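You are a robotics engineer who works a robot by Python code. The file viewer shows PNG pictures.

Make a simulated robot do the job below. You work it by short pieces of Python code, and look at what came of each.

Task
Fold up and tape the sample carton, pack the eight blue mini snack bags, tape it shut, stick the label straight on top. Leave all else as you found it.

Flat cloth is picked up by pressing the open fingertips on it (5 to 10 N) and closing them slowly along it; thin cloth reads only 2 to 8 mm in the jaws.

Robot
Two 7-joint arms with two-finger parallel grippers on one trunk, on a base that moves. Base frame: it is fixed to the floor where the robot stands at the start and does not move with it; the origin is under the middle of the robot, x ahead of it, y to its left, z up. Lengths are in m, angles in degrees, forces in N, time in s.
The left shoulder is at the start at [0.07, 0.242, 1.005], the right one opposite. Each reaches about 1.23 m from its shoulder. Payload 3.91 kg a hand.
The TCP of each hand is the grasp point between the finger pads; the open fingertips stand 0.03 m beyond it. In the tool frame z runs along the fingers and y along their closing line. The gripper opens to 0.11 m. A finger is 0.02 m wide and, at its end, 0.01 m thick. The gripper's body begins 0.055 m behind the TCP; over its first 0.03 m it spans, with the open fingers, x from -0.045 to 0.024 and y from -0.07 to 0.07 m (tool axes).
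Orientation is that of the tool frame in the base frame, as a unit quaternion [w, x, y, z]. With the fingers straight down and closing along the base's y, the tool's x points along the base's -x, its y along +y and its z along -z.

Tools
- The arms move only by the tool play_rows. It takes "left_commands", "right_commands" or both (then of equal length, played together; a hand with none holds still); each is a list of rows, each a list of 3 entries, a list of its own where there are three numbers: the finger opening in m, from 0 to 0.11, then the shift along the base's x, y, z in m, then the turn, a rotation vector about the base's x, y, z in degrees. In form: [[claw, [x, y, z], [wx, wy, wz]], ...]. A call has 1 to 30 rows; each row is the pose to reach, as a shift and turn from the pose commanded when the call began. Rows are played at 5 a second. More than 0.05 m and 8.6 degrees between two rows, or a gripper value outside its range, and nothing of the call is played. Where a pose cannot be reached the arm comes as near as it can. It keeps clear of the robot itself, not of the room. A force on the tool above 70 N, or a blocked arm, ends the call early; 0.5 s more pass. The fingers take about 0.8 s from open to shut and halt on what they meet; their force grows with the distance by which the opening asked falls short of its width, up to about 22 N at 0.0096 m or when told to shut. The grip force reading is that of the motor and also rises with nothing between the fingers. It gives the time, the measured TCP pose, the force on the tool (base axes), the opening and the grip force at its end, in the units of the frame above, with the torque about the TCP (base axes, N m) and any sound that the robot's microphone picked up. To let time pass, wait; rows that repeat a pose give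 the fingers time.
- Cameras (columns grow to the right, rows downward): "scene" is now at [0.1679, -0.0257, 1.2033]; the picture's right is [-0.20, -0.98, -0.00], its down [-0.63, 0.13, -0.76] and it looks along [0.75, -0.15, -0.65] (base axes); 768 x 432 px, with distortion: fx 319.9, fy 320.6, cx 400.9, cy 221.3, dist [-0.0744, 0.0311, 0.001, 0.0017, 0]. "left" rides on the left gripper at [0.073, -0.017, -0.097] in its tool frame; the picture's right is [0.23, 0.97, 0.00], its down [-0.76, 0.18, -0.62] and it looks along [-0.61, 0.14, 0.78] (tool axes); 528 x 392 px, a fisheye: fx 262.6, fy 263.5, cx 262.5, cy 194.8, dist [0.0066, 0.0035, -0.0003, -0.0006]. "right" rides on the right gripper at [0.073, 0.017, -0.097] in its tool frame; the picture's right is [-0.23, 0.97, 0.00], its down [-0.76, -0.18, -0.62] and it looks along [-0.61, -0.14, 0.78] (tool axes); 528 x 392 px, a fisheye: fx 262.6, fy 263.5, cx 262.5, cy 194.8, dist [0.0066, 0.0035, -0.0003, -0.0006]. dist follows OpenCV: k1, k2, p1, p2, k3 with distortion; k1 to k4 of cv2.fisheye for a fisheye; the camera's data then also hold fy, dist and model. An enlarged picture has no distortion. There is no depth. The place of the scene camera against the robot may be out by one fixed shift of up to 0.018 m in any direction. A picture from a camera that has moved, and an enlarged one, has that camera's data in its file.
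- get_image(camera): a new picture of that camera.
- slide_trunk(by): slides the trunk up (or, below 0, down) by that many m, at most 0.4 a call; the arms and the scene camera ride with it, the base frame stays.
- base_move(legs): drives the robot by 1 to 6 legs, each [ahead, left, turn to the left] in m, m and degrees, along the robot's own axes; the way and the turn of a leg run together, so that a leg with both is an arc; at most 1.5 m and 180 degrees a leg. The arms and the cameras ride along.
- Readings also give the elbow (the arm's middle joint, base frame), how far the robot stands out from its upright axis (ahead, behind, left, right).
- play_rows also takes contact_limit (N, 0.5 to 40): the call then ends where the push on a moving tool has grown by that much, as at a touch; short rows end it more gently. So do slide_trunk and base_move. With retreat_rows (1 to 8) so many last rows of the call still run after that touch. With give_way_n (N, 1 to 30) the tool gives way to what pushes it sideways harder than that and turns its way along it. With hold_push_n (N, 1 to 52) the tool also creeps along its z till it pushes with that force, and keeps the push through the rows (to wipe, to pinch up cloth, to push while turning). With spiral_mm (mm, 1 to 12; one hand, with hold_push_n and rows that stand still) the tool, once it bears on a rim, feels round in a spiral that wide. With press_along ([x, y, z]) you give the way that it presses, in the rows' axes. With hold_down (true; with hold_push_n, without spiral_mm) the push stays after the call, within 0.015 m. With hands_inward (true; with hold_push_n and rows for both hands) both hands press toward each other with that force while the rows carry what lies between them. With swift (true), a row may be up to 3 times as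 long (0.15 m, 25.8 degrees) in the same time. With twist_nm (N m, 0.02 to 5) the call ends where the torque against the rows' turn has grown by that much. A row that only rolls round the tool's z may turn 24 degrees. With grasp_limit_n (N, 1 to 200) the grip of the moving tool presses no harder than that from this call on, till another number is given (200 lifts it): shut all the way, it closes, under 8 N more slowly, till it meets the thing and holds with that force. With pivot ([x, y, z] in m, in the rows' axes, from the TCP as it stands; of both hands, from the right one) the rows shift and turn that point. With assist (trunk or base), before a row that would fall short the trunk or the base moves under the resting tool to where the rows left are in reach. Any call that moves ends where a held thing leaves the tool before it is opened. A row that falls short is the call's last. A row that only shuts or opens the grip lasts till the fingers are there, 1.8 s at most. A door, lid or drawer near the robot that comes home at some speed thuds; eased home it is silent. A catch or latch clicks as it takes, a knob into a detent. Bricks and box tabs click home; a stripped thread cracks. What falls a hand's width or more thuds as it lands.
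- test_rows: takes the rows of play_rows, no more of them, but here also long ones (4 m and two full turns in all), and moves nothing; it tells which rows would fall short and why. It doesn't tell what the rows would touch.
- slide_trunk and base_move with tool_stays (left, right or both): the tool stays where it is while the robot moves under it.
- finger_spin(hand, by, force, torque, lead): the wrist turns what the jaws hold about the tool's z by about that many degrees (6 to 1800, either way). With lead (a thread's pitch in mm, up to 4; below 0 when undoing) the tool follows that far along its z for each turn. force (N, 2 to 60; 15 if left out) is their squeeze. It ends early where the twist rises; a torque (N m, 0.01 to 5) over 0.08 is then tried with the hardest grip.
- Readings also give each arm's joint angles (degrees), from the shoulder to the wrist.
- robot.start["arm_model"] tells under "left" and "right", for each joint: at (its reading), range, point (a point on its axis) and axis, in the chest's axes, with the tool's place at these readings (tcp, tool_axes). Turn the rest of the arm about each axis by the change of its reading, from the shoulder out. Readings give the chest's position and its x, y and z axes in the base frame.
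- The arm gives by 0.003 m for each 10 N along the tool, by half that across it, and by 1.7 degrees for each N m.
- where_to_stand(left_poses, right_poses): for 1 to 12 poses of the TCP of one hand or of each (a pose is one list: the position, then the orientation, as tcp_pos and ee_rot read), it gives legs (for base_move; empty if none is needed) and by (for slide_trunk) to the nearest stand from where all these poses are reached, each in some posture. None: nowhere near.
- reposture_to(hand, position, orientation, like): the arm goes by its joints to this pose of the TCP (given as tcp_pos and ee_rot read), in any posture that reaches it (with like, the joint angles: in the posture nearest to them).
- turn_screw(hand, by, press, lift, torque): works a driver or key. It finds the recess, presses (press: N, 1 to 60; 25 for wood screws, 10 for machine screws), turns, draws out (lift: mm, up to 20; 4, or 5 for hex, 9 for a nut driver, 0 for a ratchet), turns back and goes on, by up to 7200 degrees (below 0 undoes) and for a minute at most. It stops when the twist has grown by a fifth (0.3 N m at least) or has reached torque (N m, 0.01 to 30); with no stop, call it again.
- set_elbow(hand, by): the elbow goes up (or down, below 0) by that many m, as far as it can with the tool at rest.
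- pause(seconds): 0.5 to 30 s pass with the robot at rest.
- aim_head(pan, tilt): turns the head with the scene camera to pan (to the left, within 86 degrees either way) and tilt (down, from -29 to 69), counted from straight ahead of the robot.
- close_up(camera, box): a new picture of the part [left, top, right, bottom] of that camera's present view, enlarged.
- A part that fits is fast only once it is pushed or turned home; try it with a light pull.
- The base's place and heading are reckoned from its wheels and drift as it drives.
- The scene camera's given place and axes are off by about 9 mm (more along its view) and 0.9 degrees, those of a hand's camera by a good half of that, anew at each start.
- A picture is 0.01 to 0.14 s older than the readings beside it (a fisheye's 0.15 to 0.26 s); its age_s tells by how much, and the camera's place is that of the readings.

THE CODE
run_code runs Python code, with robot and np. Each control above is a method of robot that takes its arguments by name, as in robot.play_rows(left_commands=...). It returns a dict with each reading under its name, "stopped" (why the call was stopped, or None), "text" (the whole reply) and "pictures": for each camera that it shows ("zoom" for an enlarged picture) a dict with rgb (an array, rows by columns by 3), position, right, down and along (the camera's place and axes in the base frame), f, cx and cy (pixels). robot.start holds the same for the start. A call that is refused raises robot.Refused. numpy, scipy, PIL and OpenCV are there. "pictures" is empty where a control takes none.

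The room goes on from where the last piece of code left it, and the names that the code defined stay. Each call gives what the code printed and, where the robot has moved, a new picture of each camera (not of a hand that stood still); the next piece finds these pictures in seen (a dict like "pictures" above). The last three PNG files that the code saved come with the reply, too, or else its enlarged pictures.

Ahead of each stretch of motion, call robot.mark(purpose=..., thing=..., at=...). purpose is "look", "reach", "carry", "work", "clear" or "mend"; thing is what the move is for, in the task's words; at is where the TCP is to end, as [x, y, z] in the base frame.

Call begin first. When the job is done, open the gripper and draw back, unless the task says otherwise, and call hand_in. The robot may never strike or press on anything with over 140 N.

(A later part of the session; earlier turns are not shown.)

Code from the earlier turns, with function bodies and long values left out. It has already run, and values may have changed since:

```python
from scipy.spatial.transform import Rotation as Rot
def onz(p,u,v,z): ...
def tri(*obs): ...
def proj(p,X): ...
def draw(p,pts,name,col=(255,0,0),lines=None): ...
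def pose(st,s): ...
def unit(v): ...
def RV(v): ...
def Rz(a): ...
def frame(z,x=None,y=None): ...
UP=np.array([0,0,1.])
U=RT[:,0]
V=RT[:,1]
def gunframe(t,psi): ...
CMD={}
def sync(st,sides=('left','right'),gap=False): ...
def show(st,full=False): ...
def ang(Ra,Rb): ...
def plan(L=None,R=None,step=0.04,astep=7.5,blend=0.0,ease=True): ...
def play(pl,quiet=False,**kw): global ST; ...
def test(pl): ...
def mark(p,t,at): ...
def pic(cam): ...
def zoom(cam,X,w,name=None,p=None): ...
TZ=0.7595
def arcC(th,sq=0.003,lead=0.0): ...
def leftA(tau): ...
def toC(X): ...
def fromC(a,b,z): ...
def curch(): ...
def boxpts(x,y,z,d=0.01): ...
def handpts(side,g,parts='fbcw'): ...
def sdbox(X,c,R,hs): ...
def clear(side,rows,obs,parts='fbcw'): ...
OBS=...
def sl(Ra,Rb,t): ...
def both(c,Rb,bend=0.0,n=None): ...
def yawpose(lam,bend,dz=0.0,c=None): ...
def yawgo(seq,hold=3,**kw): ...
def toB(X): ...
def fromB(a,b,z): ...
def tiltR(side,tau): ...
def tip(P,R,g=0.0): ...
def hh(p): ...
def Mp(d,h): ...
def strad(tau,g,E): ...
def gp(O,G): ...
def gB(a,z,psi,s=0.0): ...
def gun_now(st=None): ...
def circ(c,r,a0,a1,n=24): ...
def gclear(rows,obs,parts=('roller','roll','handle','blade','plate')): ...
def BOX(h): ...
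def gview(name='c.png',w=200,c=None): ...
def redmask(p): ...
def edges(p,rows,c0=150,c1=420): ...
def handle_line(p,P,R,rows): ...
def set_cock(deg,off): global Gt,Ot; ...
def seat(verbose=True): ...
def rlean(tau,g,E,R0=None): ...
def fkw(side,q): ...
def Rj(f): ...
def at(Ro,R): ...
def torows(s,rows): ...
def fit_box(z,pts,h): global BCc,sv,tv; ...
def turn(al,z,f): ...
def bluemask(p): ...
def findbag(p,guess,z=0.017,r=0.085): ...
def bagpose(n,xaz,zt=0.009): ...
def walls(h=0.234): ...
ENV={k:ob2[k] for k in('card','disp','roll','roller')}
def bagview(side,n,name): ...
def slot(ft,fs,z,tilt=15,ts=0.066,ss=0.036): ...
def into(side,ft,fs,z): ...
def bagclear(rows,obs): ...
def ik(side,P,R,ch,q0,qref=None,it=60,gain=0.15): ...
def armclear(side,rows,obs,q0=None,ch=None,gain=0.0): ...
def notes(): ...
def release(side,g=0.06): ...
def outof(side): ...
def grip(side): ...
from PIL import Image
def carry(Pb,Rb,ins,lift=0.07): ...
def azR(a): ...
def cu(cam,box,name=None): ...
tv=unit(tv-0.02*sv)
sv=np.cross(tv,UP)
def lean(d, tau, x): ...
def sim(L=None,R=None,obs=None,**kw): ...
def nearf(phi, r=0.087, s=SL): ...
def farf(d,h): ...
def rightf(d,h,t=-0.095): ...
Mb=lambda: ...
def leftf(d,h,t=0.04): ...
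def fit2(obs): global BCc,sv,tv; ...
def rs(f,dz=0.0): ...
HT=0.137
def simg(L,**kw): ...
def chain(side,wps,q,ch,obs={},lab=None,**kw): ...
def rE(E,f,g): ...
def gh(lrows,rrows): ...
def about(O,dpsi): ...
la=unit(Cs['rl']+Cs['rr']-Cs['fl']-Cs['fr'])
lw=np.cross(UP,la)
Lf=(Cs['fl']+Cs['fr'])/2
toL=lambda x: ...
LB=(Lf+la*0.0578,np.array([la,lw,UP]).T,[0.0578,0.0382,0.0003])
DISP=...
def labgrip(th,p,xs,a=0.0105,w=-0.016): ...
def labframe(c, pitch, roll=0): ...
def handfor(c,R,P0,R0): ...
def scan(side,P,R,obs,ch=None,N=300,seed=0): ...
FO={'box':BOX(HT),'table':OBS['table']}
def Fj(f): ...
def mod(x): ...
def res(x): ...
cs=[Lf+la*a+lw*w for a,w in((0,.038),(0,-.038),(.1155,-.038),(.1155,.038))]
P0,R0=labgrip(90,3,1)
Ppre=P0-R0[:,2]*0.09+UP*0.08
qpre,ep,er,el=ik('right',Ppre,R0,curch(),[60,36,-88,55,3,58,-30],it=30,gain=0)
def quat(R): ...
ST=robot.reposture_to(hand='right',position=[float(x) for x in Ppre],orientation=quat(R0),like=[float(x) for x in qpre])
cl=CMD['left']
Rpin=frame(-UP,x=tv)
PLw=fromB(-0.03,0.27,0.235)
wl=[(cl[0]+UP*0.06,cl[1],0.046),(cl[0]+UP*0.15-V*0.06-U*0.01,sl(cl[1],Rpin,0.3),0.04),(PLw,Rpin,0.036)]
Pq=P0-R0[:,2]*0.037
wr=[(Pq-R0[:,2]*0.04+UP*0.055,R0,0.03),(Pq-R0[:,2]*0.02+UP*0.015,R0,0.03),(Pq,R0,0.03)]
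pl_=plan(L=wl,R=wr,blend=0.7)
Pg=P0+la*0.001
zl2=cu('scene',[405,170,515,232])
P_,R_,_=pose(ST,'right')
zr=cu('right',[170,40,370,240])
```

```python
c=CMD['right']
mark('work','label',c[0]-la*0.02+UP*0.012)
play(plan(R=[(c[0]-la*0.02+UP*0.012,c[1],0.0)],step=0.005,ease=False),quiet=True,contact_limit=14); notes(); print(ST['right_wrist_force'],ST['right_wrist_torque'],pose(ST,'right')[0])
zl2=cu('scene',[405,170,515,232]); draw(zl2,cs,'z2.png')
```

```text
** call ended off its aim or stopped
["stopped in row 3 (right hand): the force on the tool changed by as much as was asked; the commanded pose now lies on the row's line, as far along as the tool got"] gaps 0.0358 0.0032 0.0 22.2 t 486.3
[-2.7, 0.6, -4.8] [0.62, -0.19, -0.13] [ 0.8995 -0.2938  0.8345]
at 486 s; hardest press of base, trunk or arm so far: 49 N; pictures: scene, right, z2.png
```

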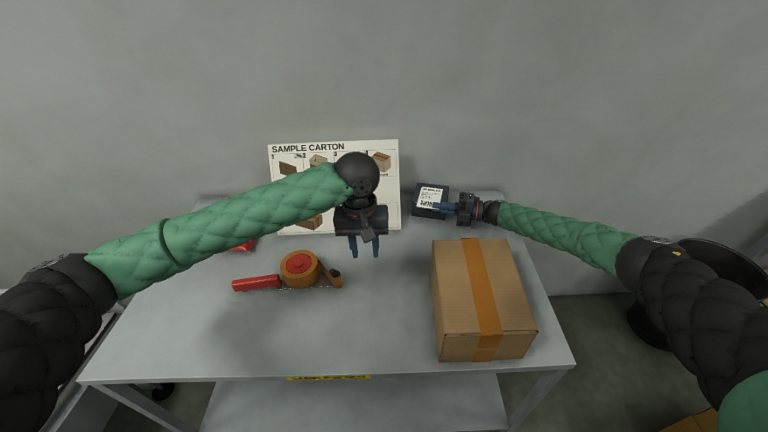

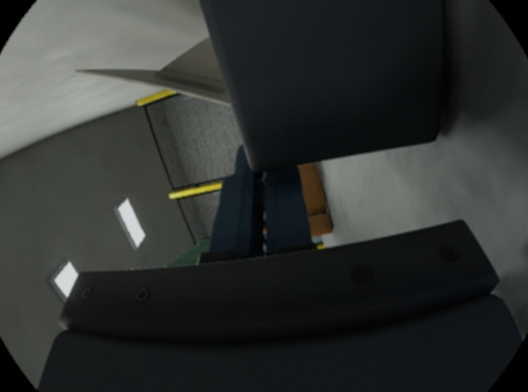

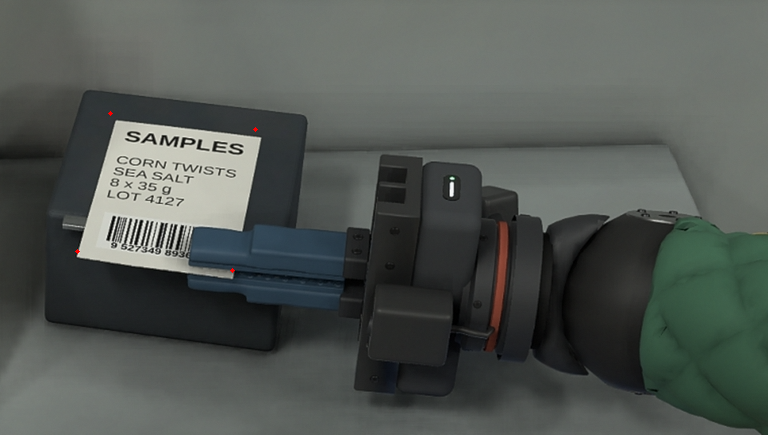

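```python
za=cu('scene',[420,192,462,216],'z1.png')
zb=cu('right',[225,135,305,215],'z2.png')
P_,R_,_=pose(ST,'right'); print('tip in old label frame',toL(P_+R_[:,2]*0.03), np.array([la,lw,UP])@R_)
C2={n:toL(onz(zl2,*uv,0.8331)) for n,uv in dict(rl=(116,121),rr=(261,138),fl=(77,258),fr=(235,278)).items()}; print(C2)
print('bar left front',toL(onz(zl2,63,224,0.8325)))
```

```text
tip in old label frame [ 0.0066 -0.0175  0.0007] [[ 1.     -0.0055 -0.008 ]
 [ 0.0079 -0.0227  0.9997]
 [-0.0057 -0.9997 -0.0227]]
{'rl': array([0.1088, 0.0341, 0.    ]), 'rr': array([ 0.1083, -0.0418,  0.    ]), 'fl': array([-0.0053,  0.0371,  0.    ]), 'fr': array([-0.0058, -0.0399,  0.    ])}
bar left front [ 0.02    0.048  -0.0006]
at 486 s; hardest press of base, trunk or arm so far: 49 N; pictures: z1.png, z2.png
```

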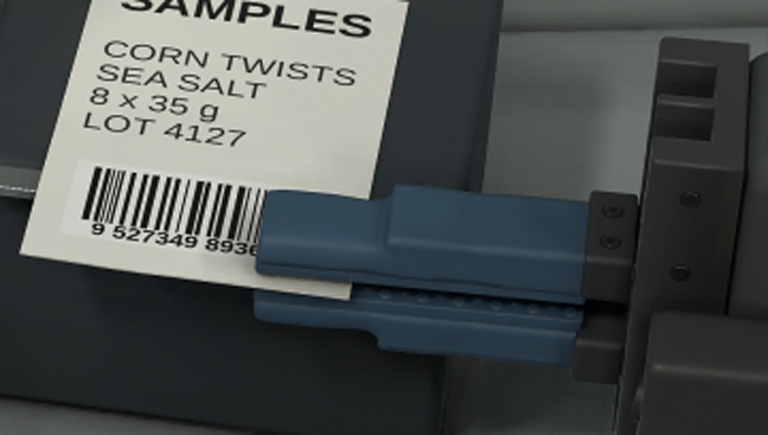

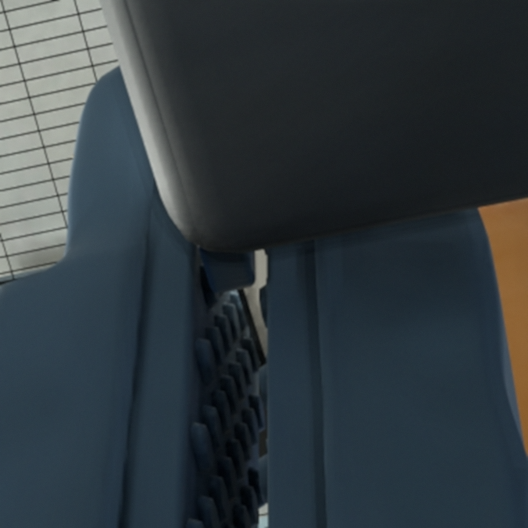

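```python
mark('mend','label',CMD['right'][0]-la*0.007)
release('right',0.012); sync(ST,('right',)); CMD['right'][2]=0.012
P_,R_,_=pose(ST,'right'); print('tip',toL(P_+R_[:,2]*0.03),ST['right_wrist_force'],R_[:,2])
zl2=cu('scene',[405,170,515,232]); draw(zl2,cs,'z2.png')
zb=cu('right',[225,135,305,215],'z1.png')
```

```text
[] gaps 0.0358 0.0121 0.0 0.0 t 488.3
tip [ 0.0064 -0.0183  0.0019] [0.3, 0.7, -0.2] [ 0.3718  0.927  -0.0493]
at 488 s; hardest press of base, trunk or arm so far: 49 N; pictures: scene, right, z2.png, z1.png
```

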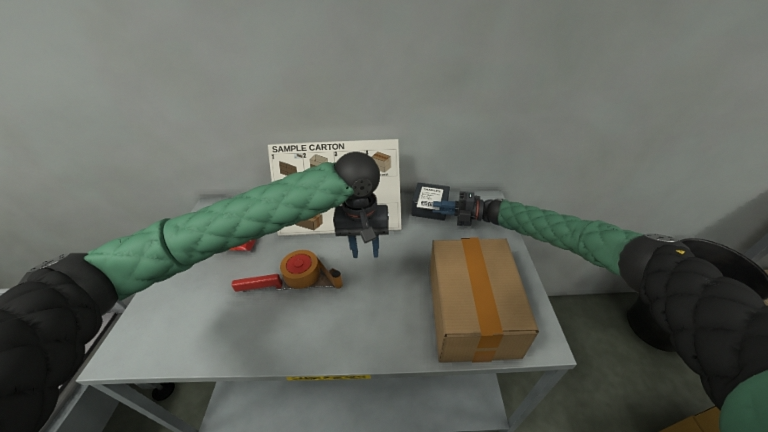

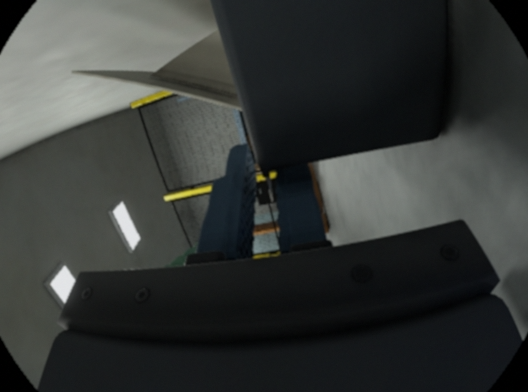

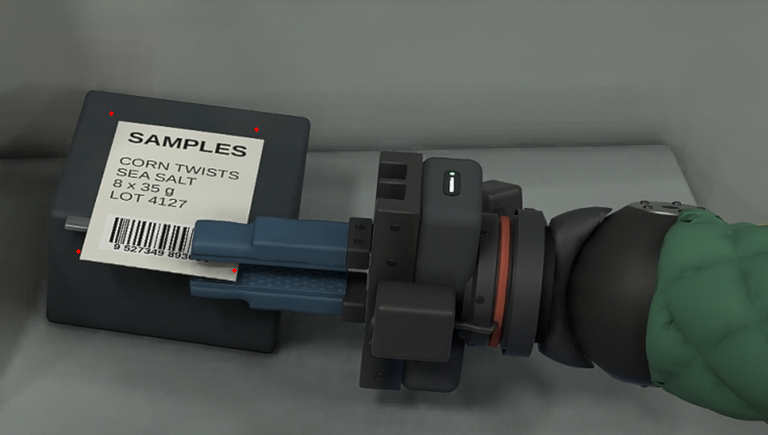

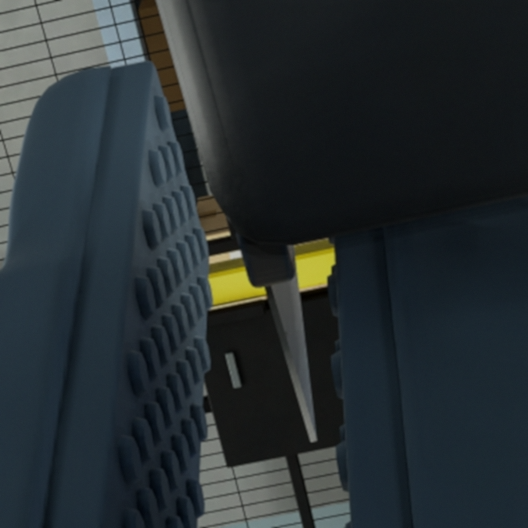

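```python
Cs={n:onz(zl2,*uv,0.8331) for n,uv in dict(rl=(118,121),rr=(264,140),fl=(79,259),fr=(238,280)).items()}
Lf_old=Lf.copy(); la_old=la.copy()
la=unit(Cs['rl']+Cs['rr']-Cs['fl']-Cs['fr']); lw=np.cross(UP,la); Lf=(Cs['fl']+Cs['fr'])/2
print('moved',Lf-Lf_old,np.degrees(np.arctan2(la[1],la[0])),'tip now',toL(P_+R_[:,2]*0.03))
cs=[Lf+la*a+lw*w for a,w in((0,.038),(0,-.038),(.1155,-.038),(.1155,.038))]
Pg,Rg=labgrip(90,2,1,a=0.0055,w=-0.015)
play(plan(R=[(Pg,Rg,0.012)],step=0.006),quiet=True); notes(); P_,R_,_=pose(ST,'right'); print(toL(P_+R_[:,2]*0.03),ST['right_wrist_force'])
play({'right':[[Pg,Rg,0.0]]}); notes()
P_,R_,_=pose(ST,'right'); print(toL(P_+R_[:,2]*0.03))
za=cu('scene',[405,170,515,232]); draw(za,cs,'z2.png')
zb=cu('right',[225,135,305,215],'z1.png')
```

```text
moved [-0.0068  0.0005  0.    ] -23.4735158543695 tip now [ 0.0132 -0.0158  0.0018]
[] gaps 0.0358 0.0121 0.0 0.2 t 489.0
[ 0.0082 -0.0138  0.0016] [-0.7, -1.4, 0.1]
L P [ 0.6238 -0.0142  0.995 ] T [0.1913 0.4979 0.995 ] z [-0.   -0.01 -1.  ] x [-0.99  0.16  0.  ] gap 0.0358 gf 0.1 F [-0.2, -0.4, 0.0] M [0.02, 0.0, 0.02] q [62, 33, -72, 114, 69, -100, 72] el [0.5  0.47 1.11]
R P [ 0.894  -0.2894  0.8375] T [0.5012 0.2683 0.8375] z [ 0.4   0.92 -0.03] x [ 0.92 -0.4   0.  ] gap 0.0003 gf 21.5 F [-0.7, -0.5, 2.4] M [0.07, -0.1, 0.33] q [58, 34, -85, 52, 3, 55, -31] el [ 0.37 -0.54  1.08]
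t 489.8 stopped None base [-0.044, 0.0249, -6.2] chest [-0.0306, 0.0199, 1.3207]
  > right joints allow a turn about the tool's z of: [220.0, -160.0]
  > hardest press of base, trunk or arm so far: 49 N
  > stops so far: 2, the hardest at 76 N
[] gaps 0.0358 0.0003 0.1 21.5 t 489.8
[ 0.0076 -0.0132  0.0034]
at 490 s; hardest press of base, trunk or arm so far: 49 N; pictures: scene, right, z2.png, z1.png
```

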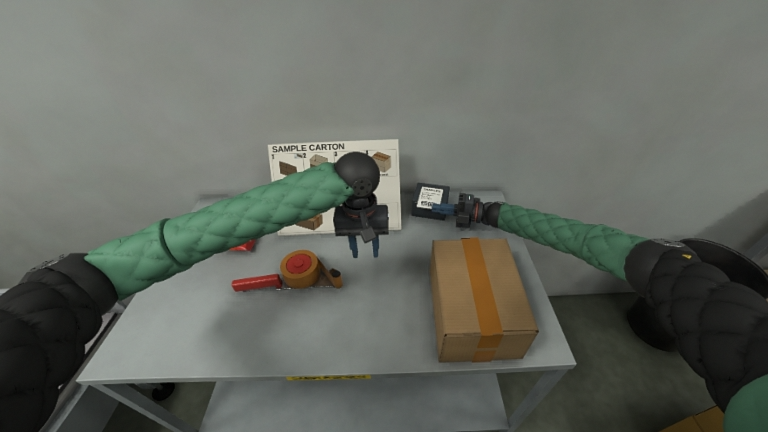

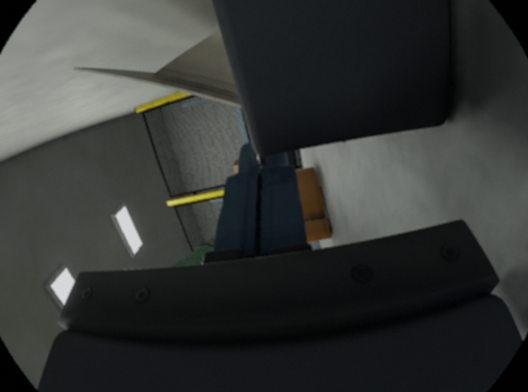

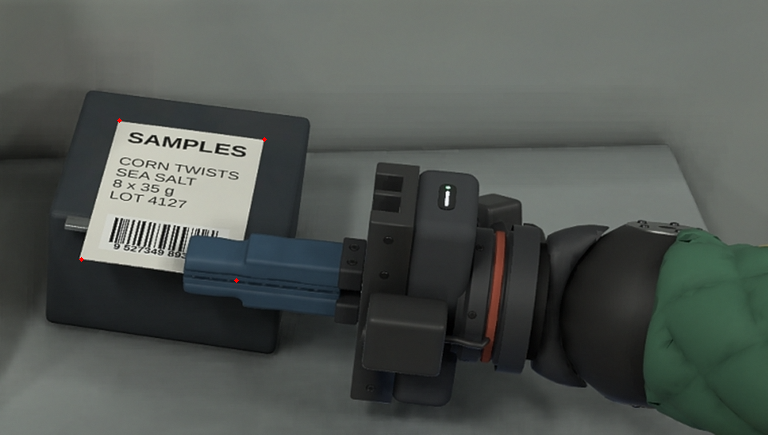

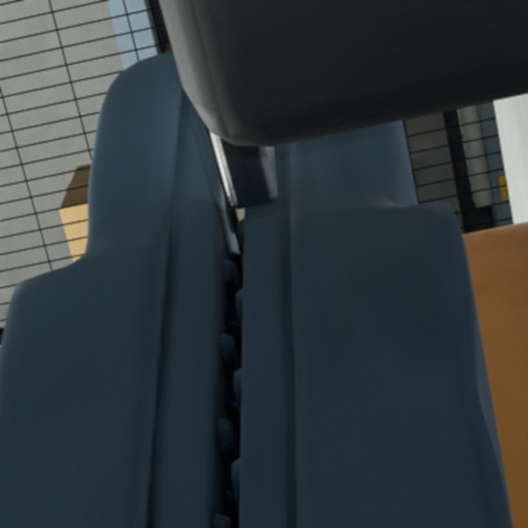

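```python
GL=pose(ST,'right')[:2]; c=CMD['right']
mark('work','label',c[0]-la*0.02+UP*0.016)
play(plan(R=[(c[0]-la*0.02+UP*0.016,c[1],0.0)],step=0.005,ease=False),quiet=True,contact_limit=12); notes(); print(ST['right_wrist_force'],ST['right_wrist_torque'],pose(ST,'right')[0])
za=cu('scene',[405,170,515,232]); draw(za,cs,'z2.png')
zb=cu('right',[150,0,370,220],'z1.png')
```

```text
[] gaps 0.0358 0.0002 0.0 21.3 t 491.6
[-0.7, 0.1, 0.3] [-0.03, 0.02, -0.01] [ 0.8765 -0.2803  0.8514]
at 492 s; hardest press of base, trunk or arm so far: 49 N; pictures: scene, right, z2.png, z1.png
```

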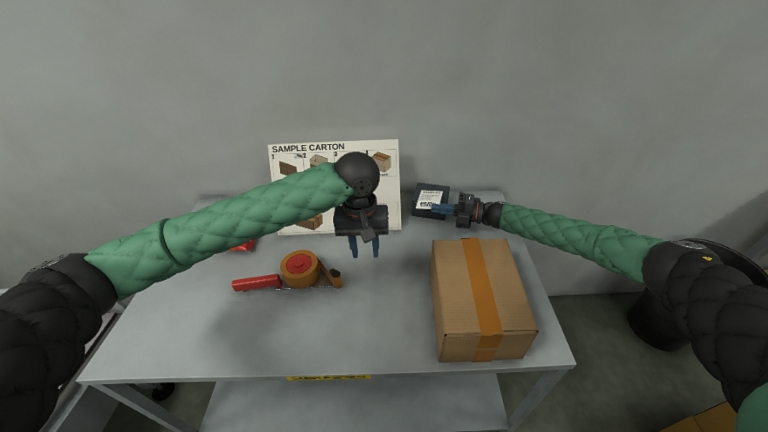

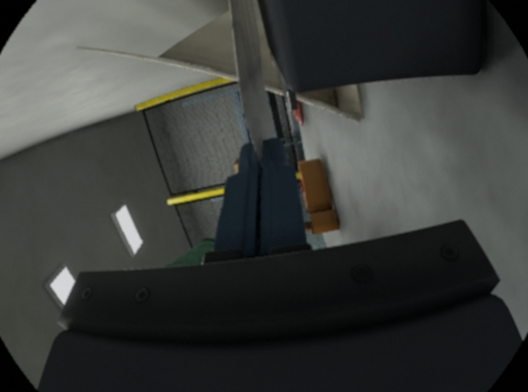

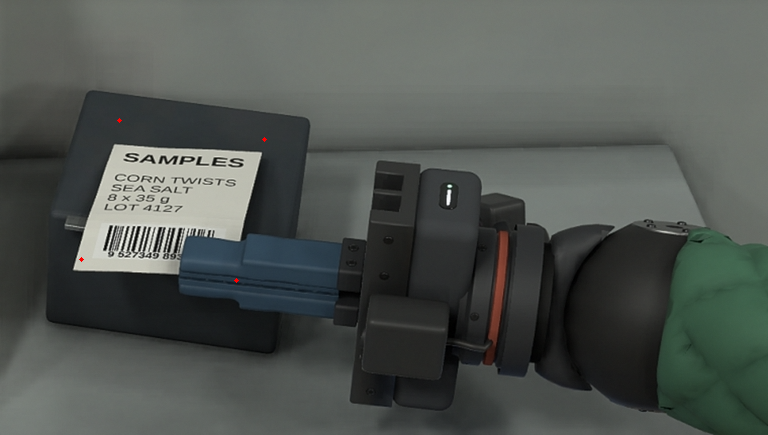

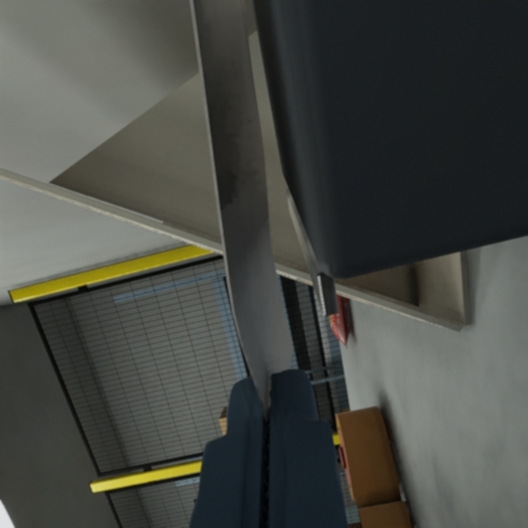

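```python
c=CMD['right']
def holdpose(t,s,h,pitch=0,yaw=0,roll=0):   # fingertip centre over the carton; label's long axis toward the far end
    R=frame(sv,x=-tv); R=Rz(yaw)@RV(sv*pitch)@RV(tv*roll)@R; return (fromB(t,s,HT+h)-R[:,2]*0.03,R,0.0)
wr=[(c[0]+UP*0.06-la*0.015,c[1],0.0),(c[0]+UP*0.14-la*0.10,sl(c[1],holdpose(0,0,0)[1],0.3),0.0),holdpose(0.045,-0.060,0.115)]
pl_=plan(R=wr,blend=0.9,step=0.035); n=len(pl_['right']); print(n)
clear('right',pl_['right'],{'box':BOX(HT),**DISP}); armclear('right',pl_['right'],FO); hh({'right':pl_['right'],'left':[CMD['left']]*n}); test(pl_)
mark('carry','label',holdpose(0.05,-0.06,0.025)[0])
play(pl_); notes()
zs=cu('scene',[420,215,570,365],'z1.png')
```

```text
16
right {'box': (0.0269, 5), 'disp': (0.0478, 0), 'bar': (0.0428, 0)}
right forearm {'box': 0.035, 'table': 0.066} q end [ 55.  78. -87. 113.   2.  52. -33.] elbow [ 0.07 -0.76  1.24] margin [107.  60.  60.  31. 161.  63. 139.] err 0.000
hand-hand 0.163 7
16 rows; every row is in reach
L P [ 0.6243 -0.0144  0.9946] T [0.1918 0.4977 0.9946] z [-0.01 -0.01 -1.  ] x [-0.99  0.16  0.01] gap 0.0358 gf 0.1 F [-0.2, -0.6, -0.5] M [0.01, 0.01, -0.02] q [62, 33, -72, 113, 69, -100, 72] el [0.5  0.47 1.11]
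R P [ 0.4924 -0.3564  1.0123] T [0.115  0.1393 1.0123] z [ 0.17  0.99 -0.  ] x [ 0.99 -0.17  0.  ] gap 0.0003 gf 21.5 F [0.3, -0.1, 0.2] M [0.02, -0.01, 0.02] q [55, 78, -86, 114, 1, 51, -33] el [ 0.06 -0.76  1.24]
t 495.3 stopped None base [-0.044, 0.0249, -6.2] chest [-0.0349, 0.0179, 1.322]
  > right joints allow a turn about the tool's z of: [220.0, -150.0]
  > hardest press of base, trunk or arm so far: 49 N
  > stops so far: 2, the hardest at 76 N
[] gaps 0.0358 0.0003 0.1 21.5 t 495.3
at 495 s; hardest press of base, trunk or arm so far: 49 N; pictures: scene, right, z1.png
```

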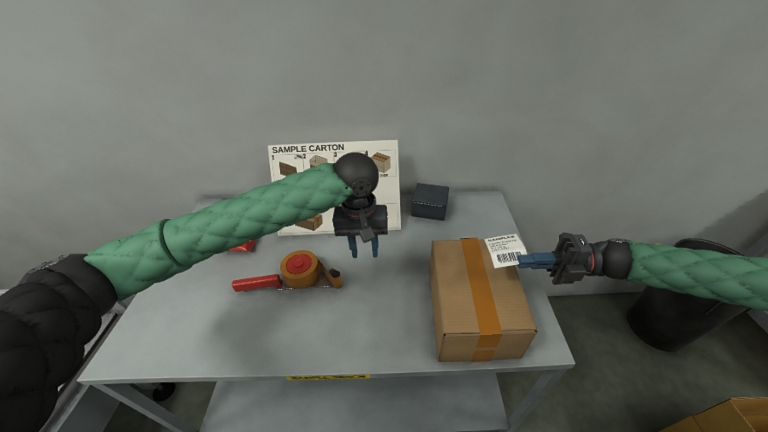

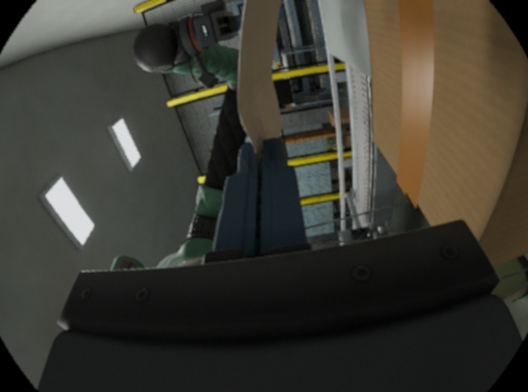

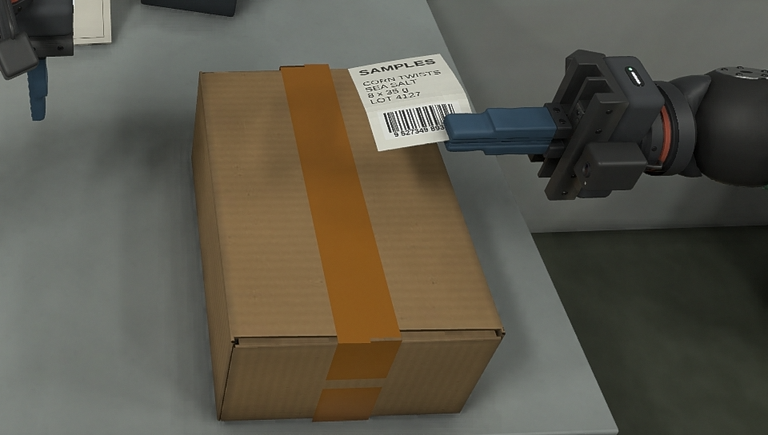

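```python
za=cu('scene',[470,225,550,275],'z1.png')
zb=cu('right',[150,0,350,200],'z2.png')
pL=pic('left'); Image.fromarray(pL['rgb']).resize((1056,784)).save('z3.png')
print(proj(pL,fromB(-0.05,-0.03,0.22)))
```

```text
[-64.9534 129.4547]
at 495 s; hardest press of base, trunk or arm so far: 49 N; pictures: z1.png, z2.png, z3.png
```

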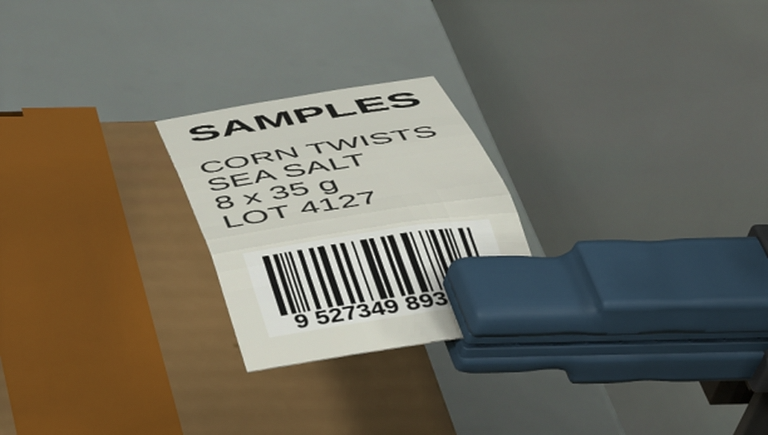

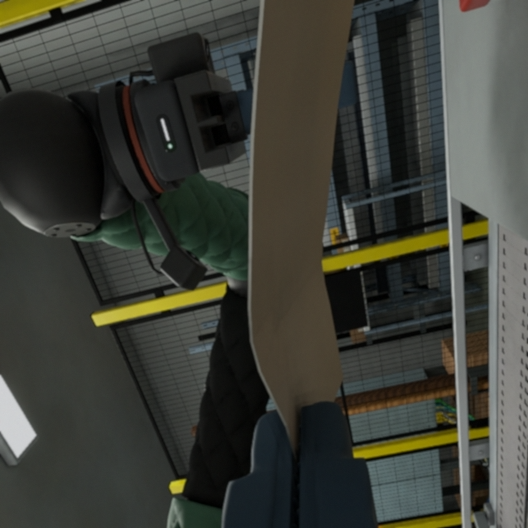

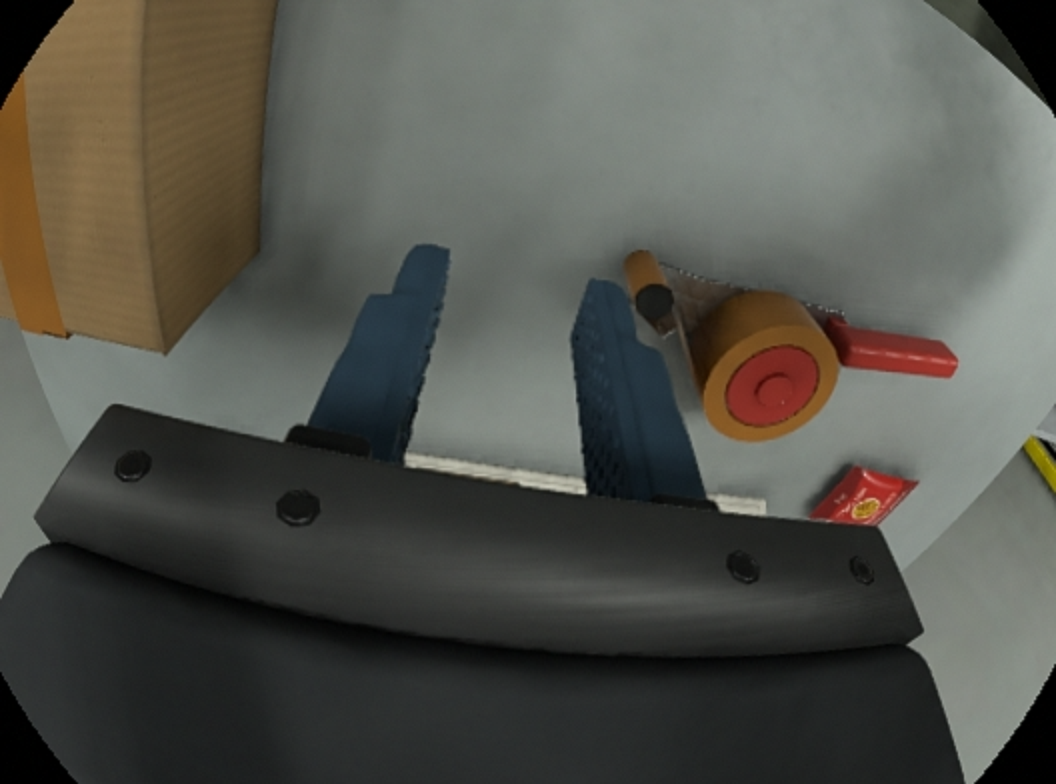

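```python
zs=cu('scene',[420,225,550,370],'z1.png')
P_,R_,_=pose(ST,'right'); tp=P_+R_[:,2]*0.03; print('tip',toB(tp))
zt=tp[2]
A=[onz(za,*uv,zt) for uv in[(247,372),(462,338),(211,251),(510,204)]]
for a in A: print(toB(a))
d=toB(A[0])-toB(A[1]); print('near edge yaw',np.degrees(np.arctan2(d[0],d[1])))
d=toB(A[2])-toB(A[3]); print('hinge yaw',np.degrees(np.arctan2(d[0],d[1])),np.linalg.norm(d))
d=toB(A[2])-toB(A[0]); print('left edge yaw',np.degrees(np.arctan2(d[1],-d[0])),np.linalg.norm(d))
for dz in(0.015,0.02,0.025,0.03,0.035):
    B=[toB(onz(za,*uv,zt-dz)) for uv in[(155,121),(433,76)]]; d=B[0]-B[1]
    print(dz,B,'w %.4f yaw %.1f'%(np.linalg.norm(d),np.degrees(np.arctan2(d[0],d[1]))),'len from hinge %.4f'%np.linalg.norm(B[0]-toB(A[2])))
```

```text
tip [ 0.0411 -0.0597  0.2527]
[ 0.0584 -0.005   0.2527]
[ 0.0495 -0.0595  0.2527]
[ 0.0199 -0.0055  0.2527]
[ 0.0064 -0.0849  0.2527]
near edge yaw 9.26355229227966
hinge yaw 9.657032979961825 0.08049321526258452
left edge yaw -0.7304818532729408 0.03845271462633388
0.015 [array([-0.0399, -0.0075,  0.2377]), array([-0.0547, -0.0871,  0.2377])] w 0.0810 yaw 10.5 len from hinge 0.0617
0.02 [array([-0.0448, -0.0094,  0.2327]), array([-0.0597, -0.0898,  0.2327])] w 0.0818 yaw 10.5 len from hinge 0.0678
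0.025 [array([-0.0496, -0.0114,  0.2277]), array([-0.0647, -0.0926,  0.2277])] w 0.0826 yaw 10.5 len from hinge 0.0741
0.03 [array([-0.0544, -0.0133,  0.2227]), array([-0.0697, -0.0953,  0.2227])] w 0.0833 yaw 10.5 len from hinge 0.0805
0.035 [array([-0.0593, -0.0153,  0.2177]), array([-0.0746, -0.098 ,  0.2177])] w 0.0841 yaw 10.5 len from hinge 0.0871
at 495 s; hardest press of base, trunk or arm so far: 49 N; pictures: z1.png
```

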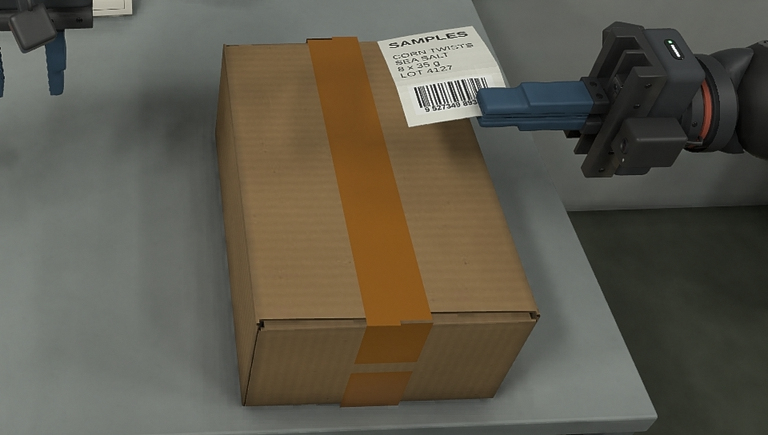

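```python
Q={}
for n,a,b in[('nl',(247,372),(341,397)),('hl',(211,251),(323,270)),('hr',(510,204),(252,345))]:
    x,r=tri((za,*a),(zb,*b)); Q[n]=toB(x); print(n,Q[n],r)
print(np.linalg.norm(Q['hl']-Q['hr']),np.linalg.norm(Q['hl']-Q['nl']))
zb2=cu('right',[190,0,330,140],'z2.png')
pR=pic('right'); Image.fromarray(pR['rgb']).resize((1056,784)).save('z3.png')
```

```text
nl [ 0.0541 -0.0094  0.2431] [0.0029, 0.0029]
hl [ 0.0121 -0.0101  0.241 ] [0.0019, 0.0019]
hr [ 0.007  -0.0841  0.2543] [0.0006, 0.0006]
0.07541229331487777 0.042118491828361256
at 495 s; hardest press of base, trunk or arm so far: 49 N; pictures: z2.png, z3.png
```

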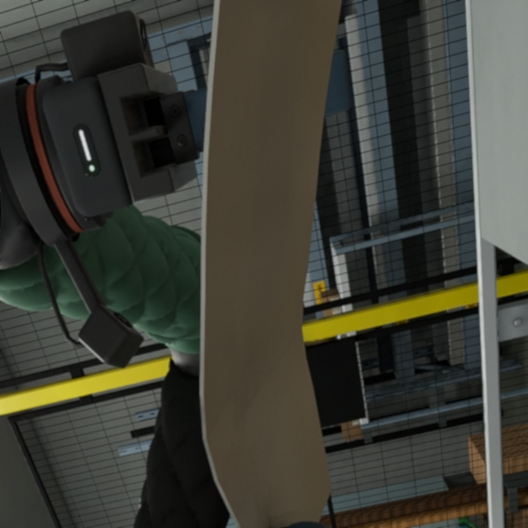

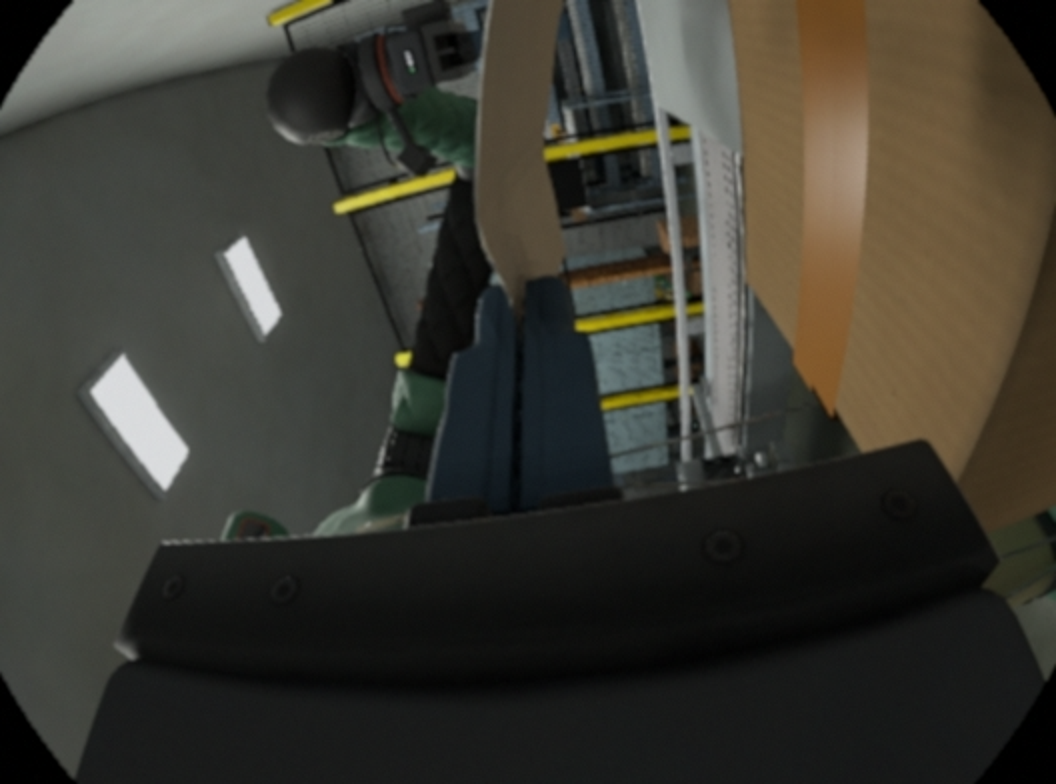

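```python
fit2([(zs,257,327,.131,(.1445,.102)),(zs,538,316,.133,(.140,-.101)),(zs,243,405,.005,(.1445,.103)),(zs,492,397,.005,(.1405,-.101)),(zs,222,45,.136,(-.137,.101)),(zs,332,39,.138,(-.142,-.001)),(zs,399,322,.138,(.142,-.001))])
sync(ST,('right',)); CMD['right'][2]=0.0
wr=[holdpose(0.043,-0.0595,0.05),holdpose(0.045,-0.0595,0.034),holdpose(0.048,-0.060,0.024)]
pl_=plan(R=wr,step=[0.025,0.01,0.006]); print(len(pl_['right'])); clear('right',pl_['right'],{'box':BOX(HT)}); armclear('right',pl_['right'],FO)
play(pl_); notes()
P_,R_,_=pose(ST,'right'); print('tip',toB(P_+R_[:,2]*0.03)-[0,0,HT])
za=cu('scene',[460,250,550,310]); tg=[fromB(t,s,HT) for t in(-.0578,.0578) for s in(-.009,-.0855)]; draw(za,tg,'z1.png')
```

```text
turn 0.4673780336226299 shift [-0.001  -0.0022] res [[-0.0026, -0.0002], [-0.0013, -0.0013], [-0.0017, -0.0009], [-0.0, -0.0004], [0.0012, 0.0011], [0.0026, -0.0004], [0.0019, 0.002]]
az 169.72932492885633 [0.1584 0.2262 0.    ]
7
right {'box': (0.007, 6)}
right forearm {'box': 0.133, 'table': 0.122} q end [ 49.  73. -89. 106.   3.  54. -41.] elbow [ 0.09 -0.75  1.2 ] margin [115.  70.  58.  32. 161.  61. 131.] err 0.000
L P [ 0.6238 -0.0143  0.995 ] T [0.1913 0.4978 0.995 ] z [-0.   -0.01 -1.  ] x [-0.99  0.16  0.  ] gap 0.0358 gf 0.1 F [1.1, 0.6, 0.6] M [0.0, 0.0, -0.01] q [62, 33, -72, 113, 69, -100, 72] el [0.5  0.47 1.11]
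R P [ 0.4853 -0.3554  0.9201] T [0.1079 0.1392 0.9201] z [0.18 0.98 0.  ] x [ 0.98 -0.18  0.  ] gap 0.0003 gf 21.2 F [0.4, 0.7, -0.8] M [0.01, -0.01, 0.01] q [50, 74, -89, 108, 3, 53, -42] el [ 0.08 -0.75  1.2 ]
t 497.7 stopped None base [-0.044, 0.0249, -6.2] chest [-0.0352, 0.0172, 1.3209]
  > right joints allow a turn about the tool's z of: [230.0, -140.0]
  > hardest press of base, trunk or arm so far: 49 N
  > stops so far: 2, the hardest at 76 N
[] gaps 0.0358 0.0003 0.1 21.2 t 497.7
tip [ 0.0487 -0.0581  0.0236]
at 498 s; hardest press of base, trunk or arm so far: 49 N; pictures: scene, right, z1.png
```

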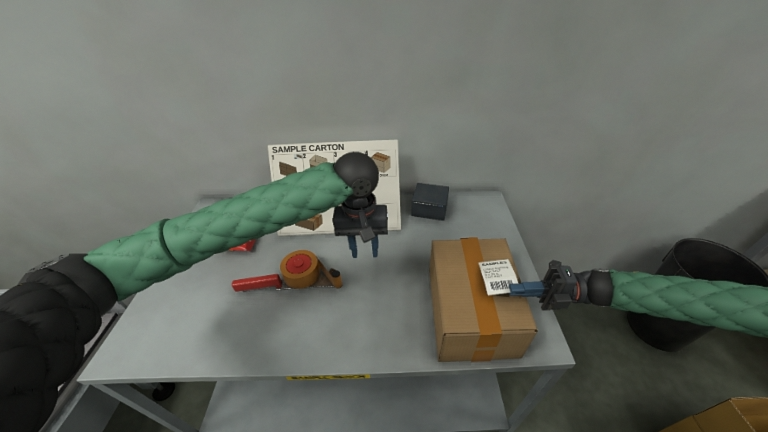

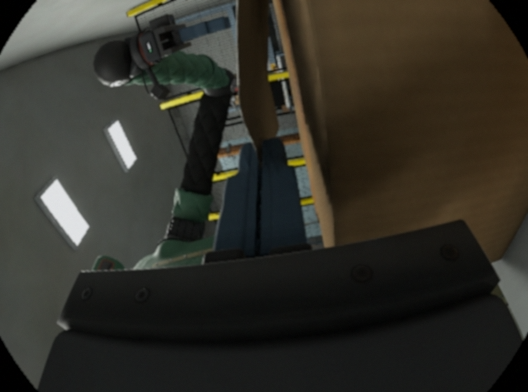

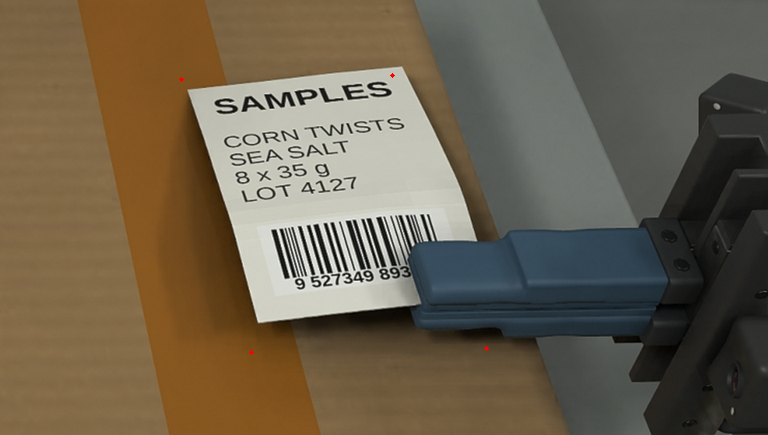

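```python
za=cu('scene',[470,255,526,300],'z1.png')
zb=cu('right',[180,0,340,160],'z2.png')
```

```text
at 498 s; hardest press of base, trunk or arm so far: 49 N; pictures: z1.png, z2.png
```

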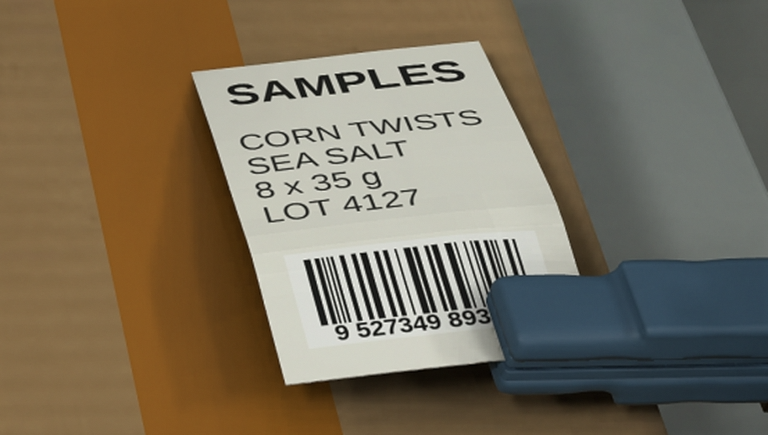

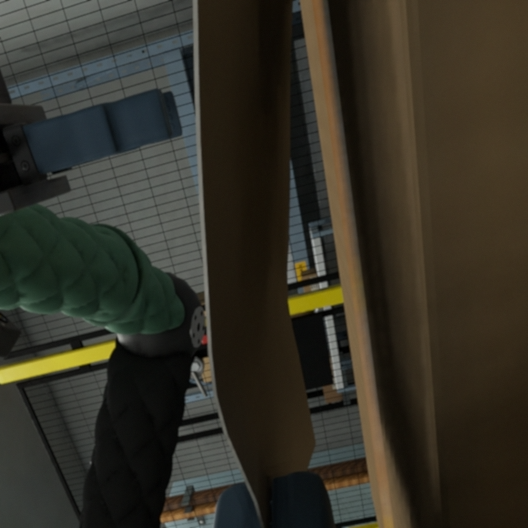

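```python
Q={}
for n,a,b in[('nl',(286,385),(315,440)),('hl',(250,254),(288,303)),('hr',(555,203),(215,400))]:
    x,r=tri((za,*a),(zb,*b)); Q[n]=toB(x)-[0,0,HT]; print(n,Q[n],r)
for h in(0.0,0.003,0.006,0.01):
    fl=toB(onz(za,192,71,TZ+HT+h))-[0,0,HT]; fr=toB(onz(za,479,41,TZ+HT+h))-[0,0,HT]
    print(h,'fl',fl,round(np.linalg.norm(fl-Q['hl']),4),'fr',fr,round(np.linalg.norm(fr-Q['hr']),4))
print('tape edges',[toB(onz(za,*uv,TZ+HT))[:2] for uv in[(55,2),(146,432),(230,2),(343,432)]])
```

```text
nl [ 0.0545 -0.009   0.0132] [0.0011, 0.0011]
hl [ 0.0174 -0.0087  0.0136] [0.0002, 0.0002]
hr [ 0.0114 -0.0839  0.0245] [0.0004, 0.0004]
0.0 fl [-0.0529 -0.0106  0.    ] 0.0716 fr [-0.0617 -0.0904  0.    ] 0.0774
0.003 fl [-0.0504 -0.0096  0.003 ] 0.0685 fr [-0.0592 -0.089   0.003 ] 0.0739
0.006 fl [-0.0478 -0.0086  0.006 ] 0.0656 fr [-0.0566 -0.0876  0.006 ] 0.0705
0.01 fl [-0.0445 -0.0073  0.01  ] 0.062 fr [-0.0532 -0.0858  0.01  ] 0.0662
tape edges [array([-0.0782,  0.022 ]), array([0.0594, 0.023 ]), array([-0.0771, -0.0259]), array([ 0.0604, -0.0244])]
at 498 s; hardest press of base, trunk or arm so far: 49 N; pictures: none, as the robot has not moved
```

```python
Rpin=frame(-UP,x=tv); SP=-0.0485; GP2=0.036
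def pin(t,h,s=SP,g=GP2): return (fromB(t,s,HT+h+0.03),Rpin,g)
wl=[pin(-0.04,0.07,0.05),pin(-0.043,0.04,SP+0.005),pin(-0.043,0.012)]
pl_=plan(L=wl,blend=0.7,step=[0.04,0.03,0.018]); n=len(pl_['left']); print(n)
hh({'left':pl_['left'],'right':[CMD['right']]*n}); armclear('left',pl_['left'],FO); test(pl_)
mark('work','label',pin(-0.043,0)[0])
play(pl_,quiet=True); notes()
P_,R_,_=pose(ST,'left'); print(toB(P_+R_[:,2]*0.03)-[0,0,HT])
play({'left':[list(CMD['left'])]*6},quiet=True,hold_push_n=7,hold_down=True); notes(); CMD['left'][2]=GP2
P_,R_,_=pose(ST,'left'); print(toB(P_+R_[:,2]*0.03)-[0,0,HT],Mb()@ST['left_wrist_force'],Mb()@ST['right_wrist_force'])
zl_=cu('left',[130,0,400,270]); draw(zl_,tg,'z1.png')
za=cu('scene',[460,250,550,310]); draw(za,tg,'z2.png')
```

```text
12
hand-hand 0.051 11
left forearm {'box': 0.163, 'table': 0.259} q end [ 63.  -0. -80.  86.  62. -97.  77.] elbow [0.53 0.16 1.08] margin [105.  23.  67.  33.  95.  13.  94.] err 0.000
12 rows; every row is in reach
[] gaps 0.0358 0.0004 0.2 21.3 t 500.9
[-0.0433 -0.0479  0.0139]
[] gaps 0.0358 0.0004 0.0 21.7 t 502.5
[-0.0429 -0.0492 -0.001 ] [2.0479 0.6452 4.6   ] [-3.4532  1.1339 -2.4   ]
at 503 s; hardest press of base, trunk or arm so far: 49 N; pictures: scene, left, z1.png, z2.png
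```

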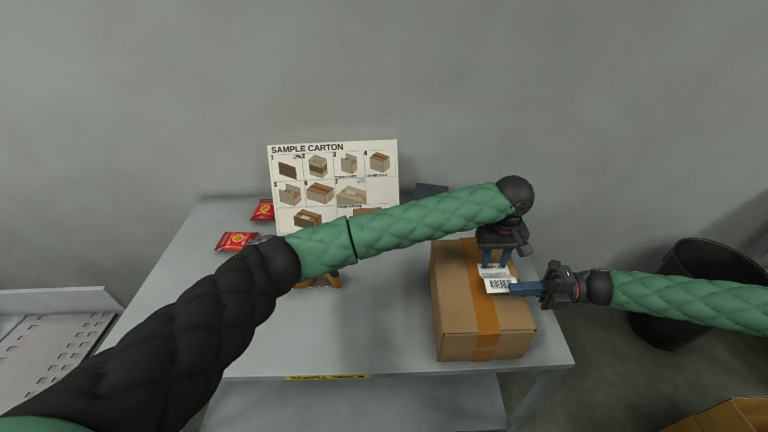

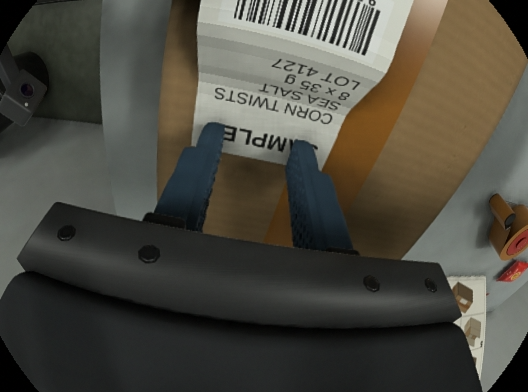

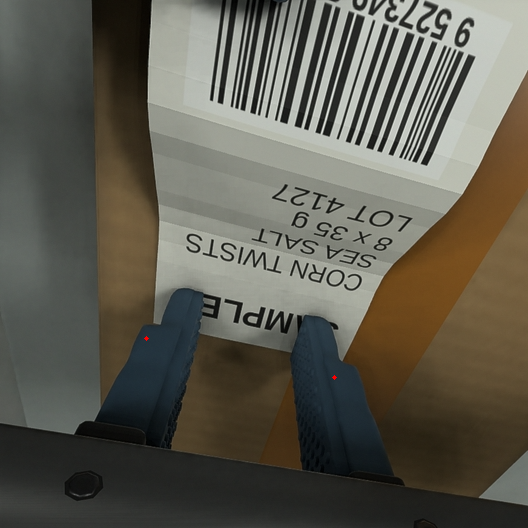

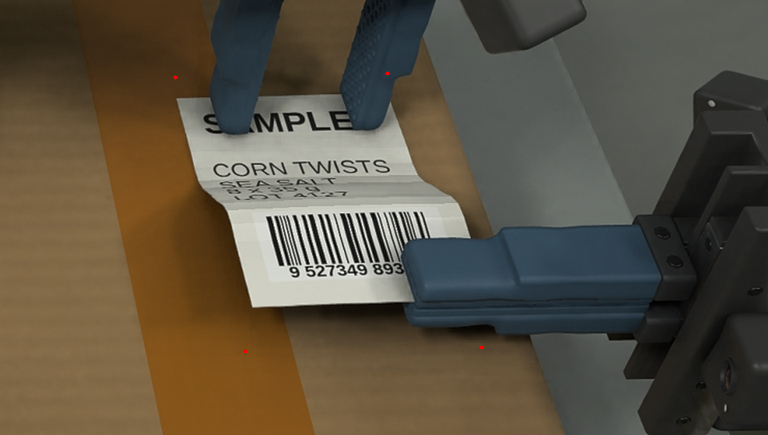

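```python
pts=[toB(onz(za,*uv,TZ+HT))[:2] for uv in[(177,98),(391,93),(200,185),(416,175)]]; print(np.round(pts,4))
yaws=[np.degrees(np.arctan2(pts[0][0]-pts[1][0],pts[0][1]-pts[1][1])),np.degrees(np.arctan2(pts[0][1]-pts[2][1],pts[2][0]-pts[0][0])),np.degrees(np.arctan2(pts[1][1]-pts[3][1],pts[3][0]-pts[1][0]))]; print('yaws',np.round(yaws,1))
p2=[toB(onz(zl_,*uv,TZ+HT))[:2] for uv in[(154,322),(160,222),(345,360),(385,273)]]; print(np.round(p2,4))
if abs(np.mean(yaws))<4:
    c=CMD['right']; mark('clear','label',c[0]-sv*0.07)
    release('right',0.008)
    play(plan(R=[(c[0]-sv*0.035+tv*0.003,c[1],0.008),(c[0]-sv*0.07+UP*0.01+tv*0.005,c[1],0.012)],step=[0.012,0.025]),quiet=True); notes()
    print(Mb()@ST['left_wrist_force'],Mb()@ST['right_wrist_force'])
    za=cu('scene',[460,250,550,310]); draw(za,tg,'z2.png')
```

```text
[[-0.0481 -0.0077]
 [-0.0487 -0.0847]
 [-0.0093 -0.008 ]
 [-0.0119 -0.0836]]
yaws [ 0.4  0.5 -1.7]
[[-0.0502 -0.0828]
 [-0.0146 -0.0833]
 [-0.0487 -0.0077]
 [-0.0126 -0.0079]]
[] gaps 0.0358 0.0088 0.0 0.0 t 503.1
[] gaps 0.0358 0.0116 0.0 0.1 t 505.0
[0.9926 0.4299 6.2   ] [ 0.4656 -0.7958 -0.5   ]
at 505 s; hardest press of base, trunk or arm so far: 49 N; pictures: scene, right, z2.png
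```

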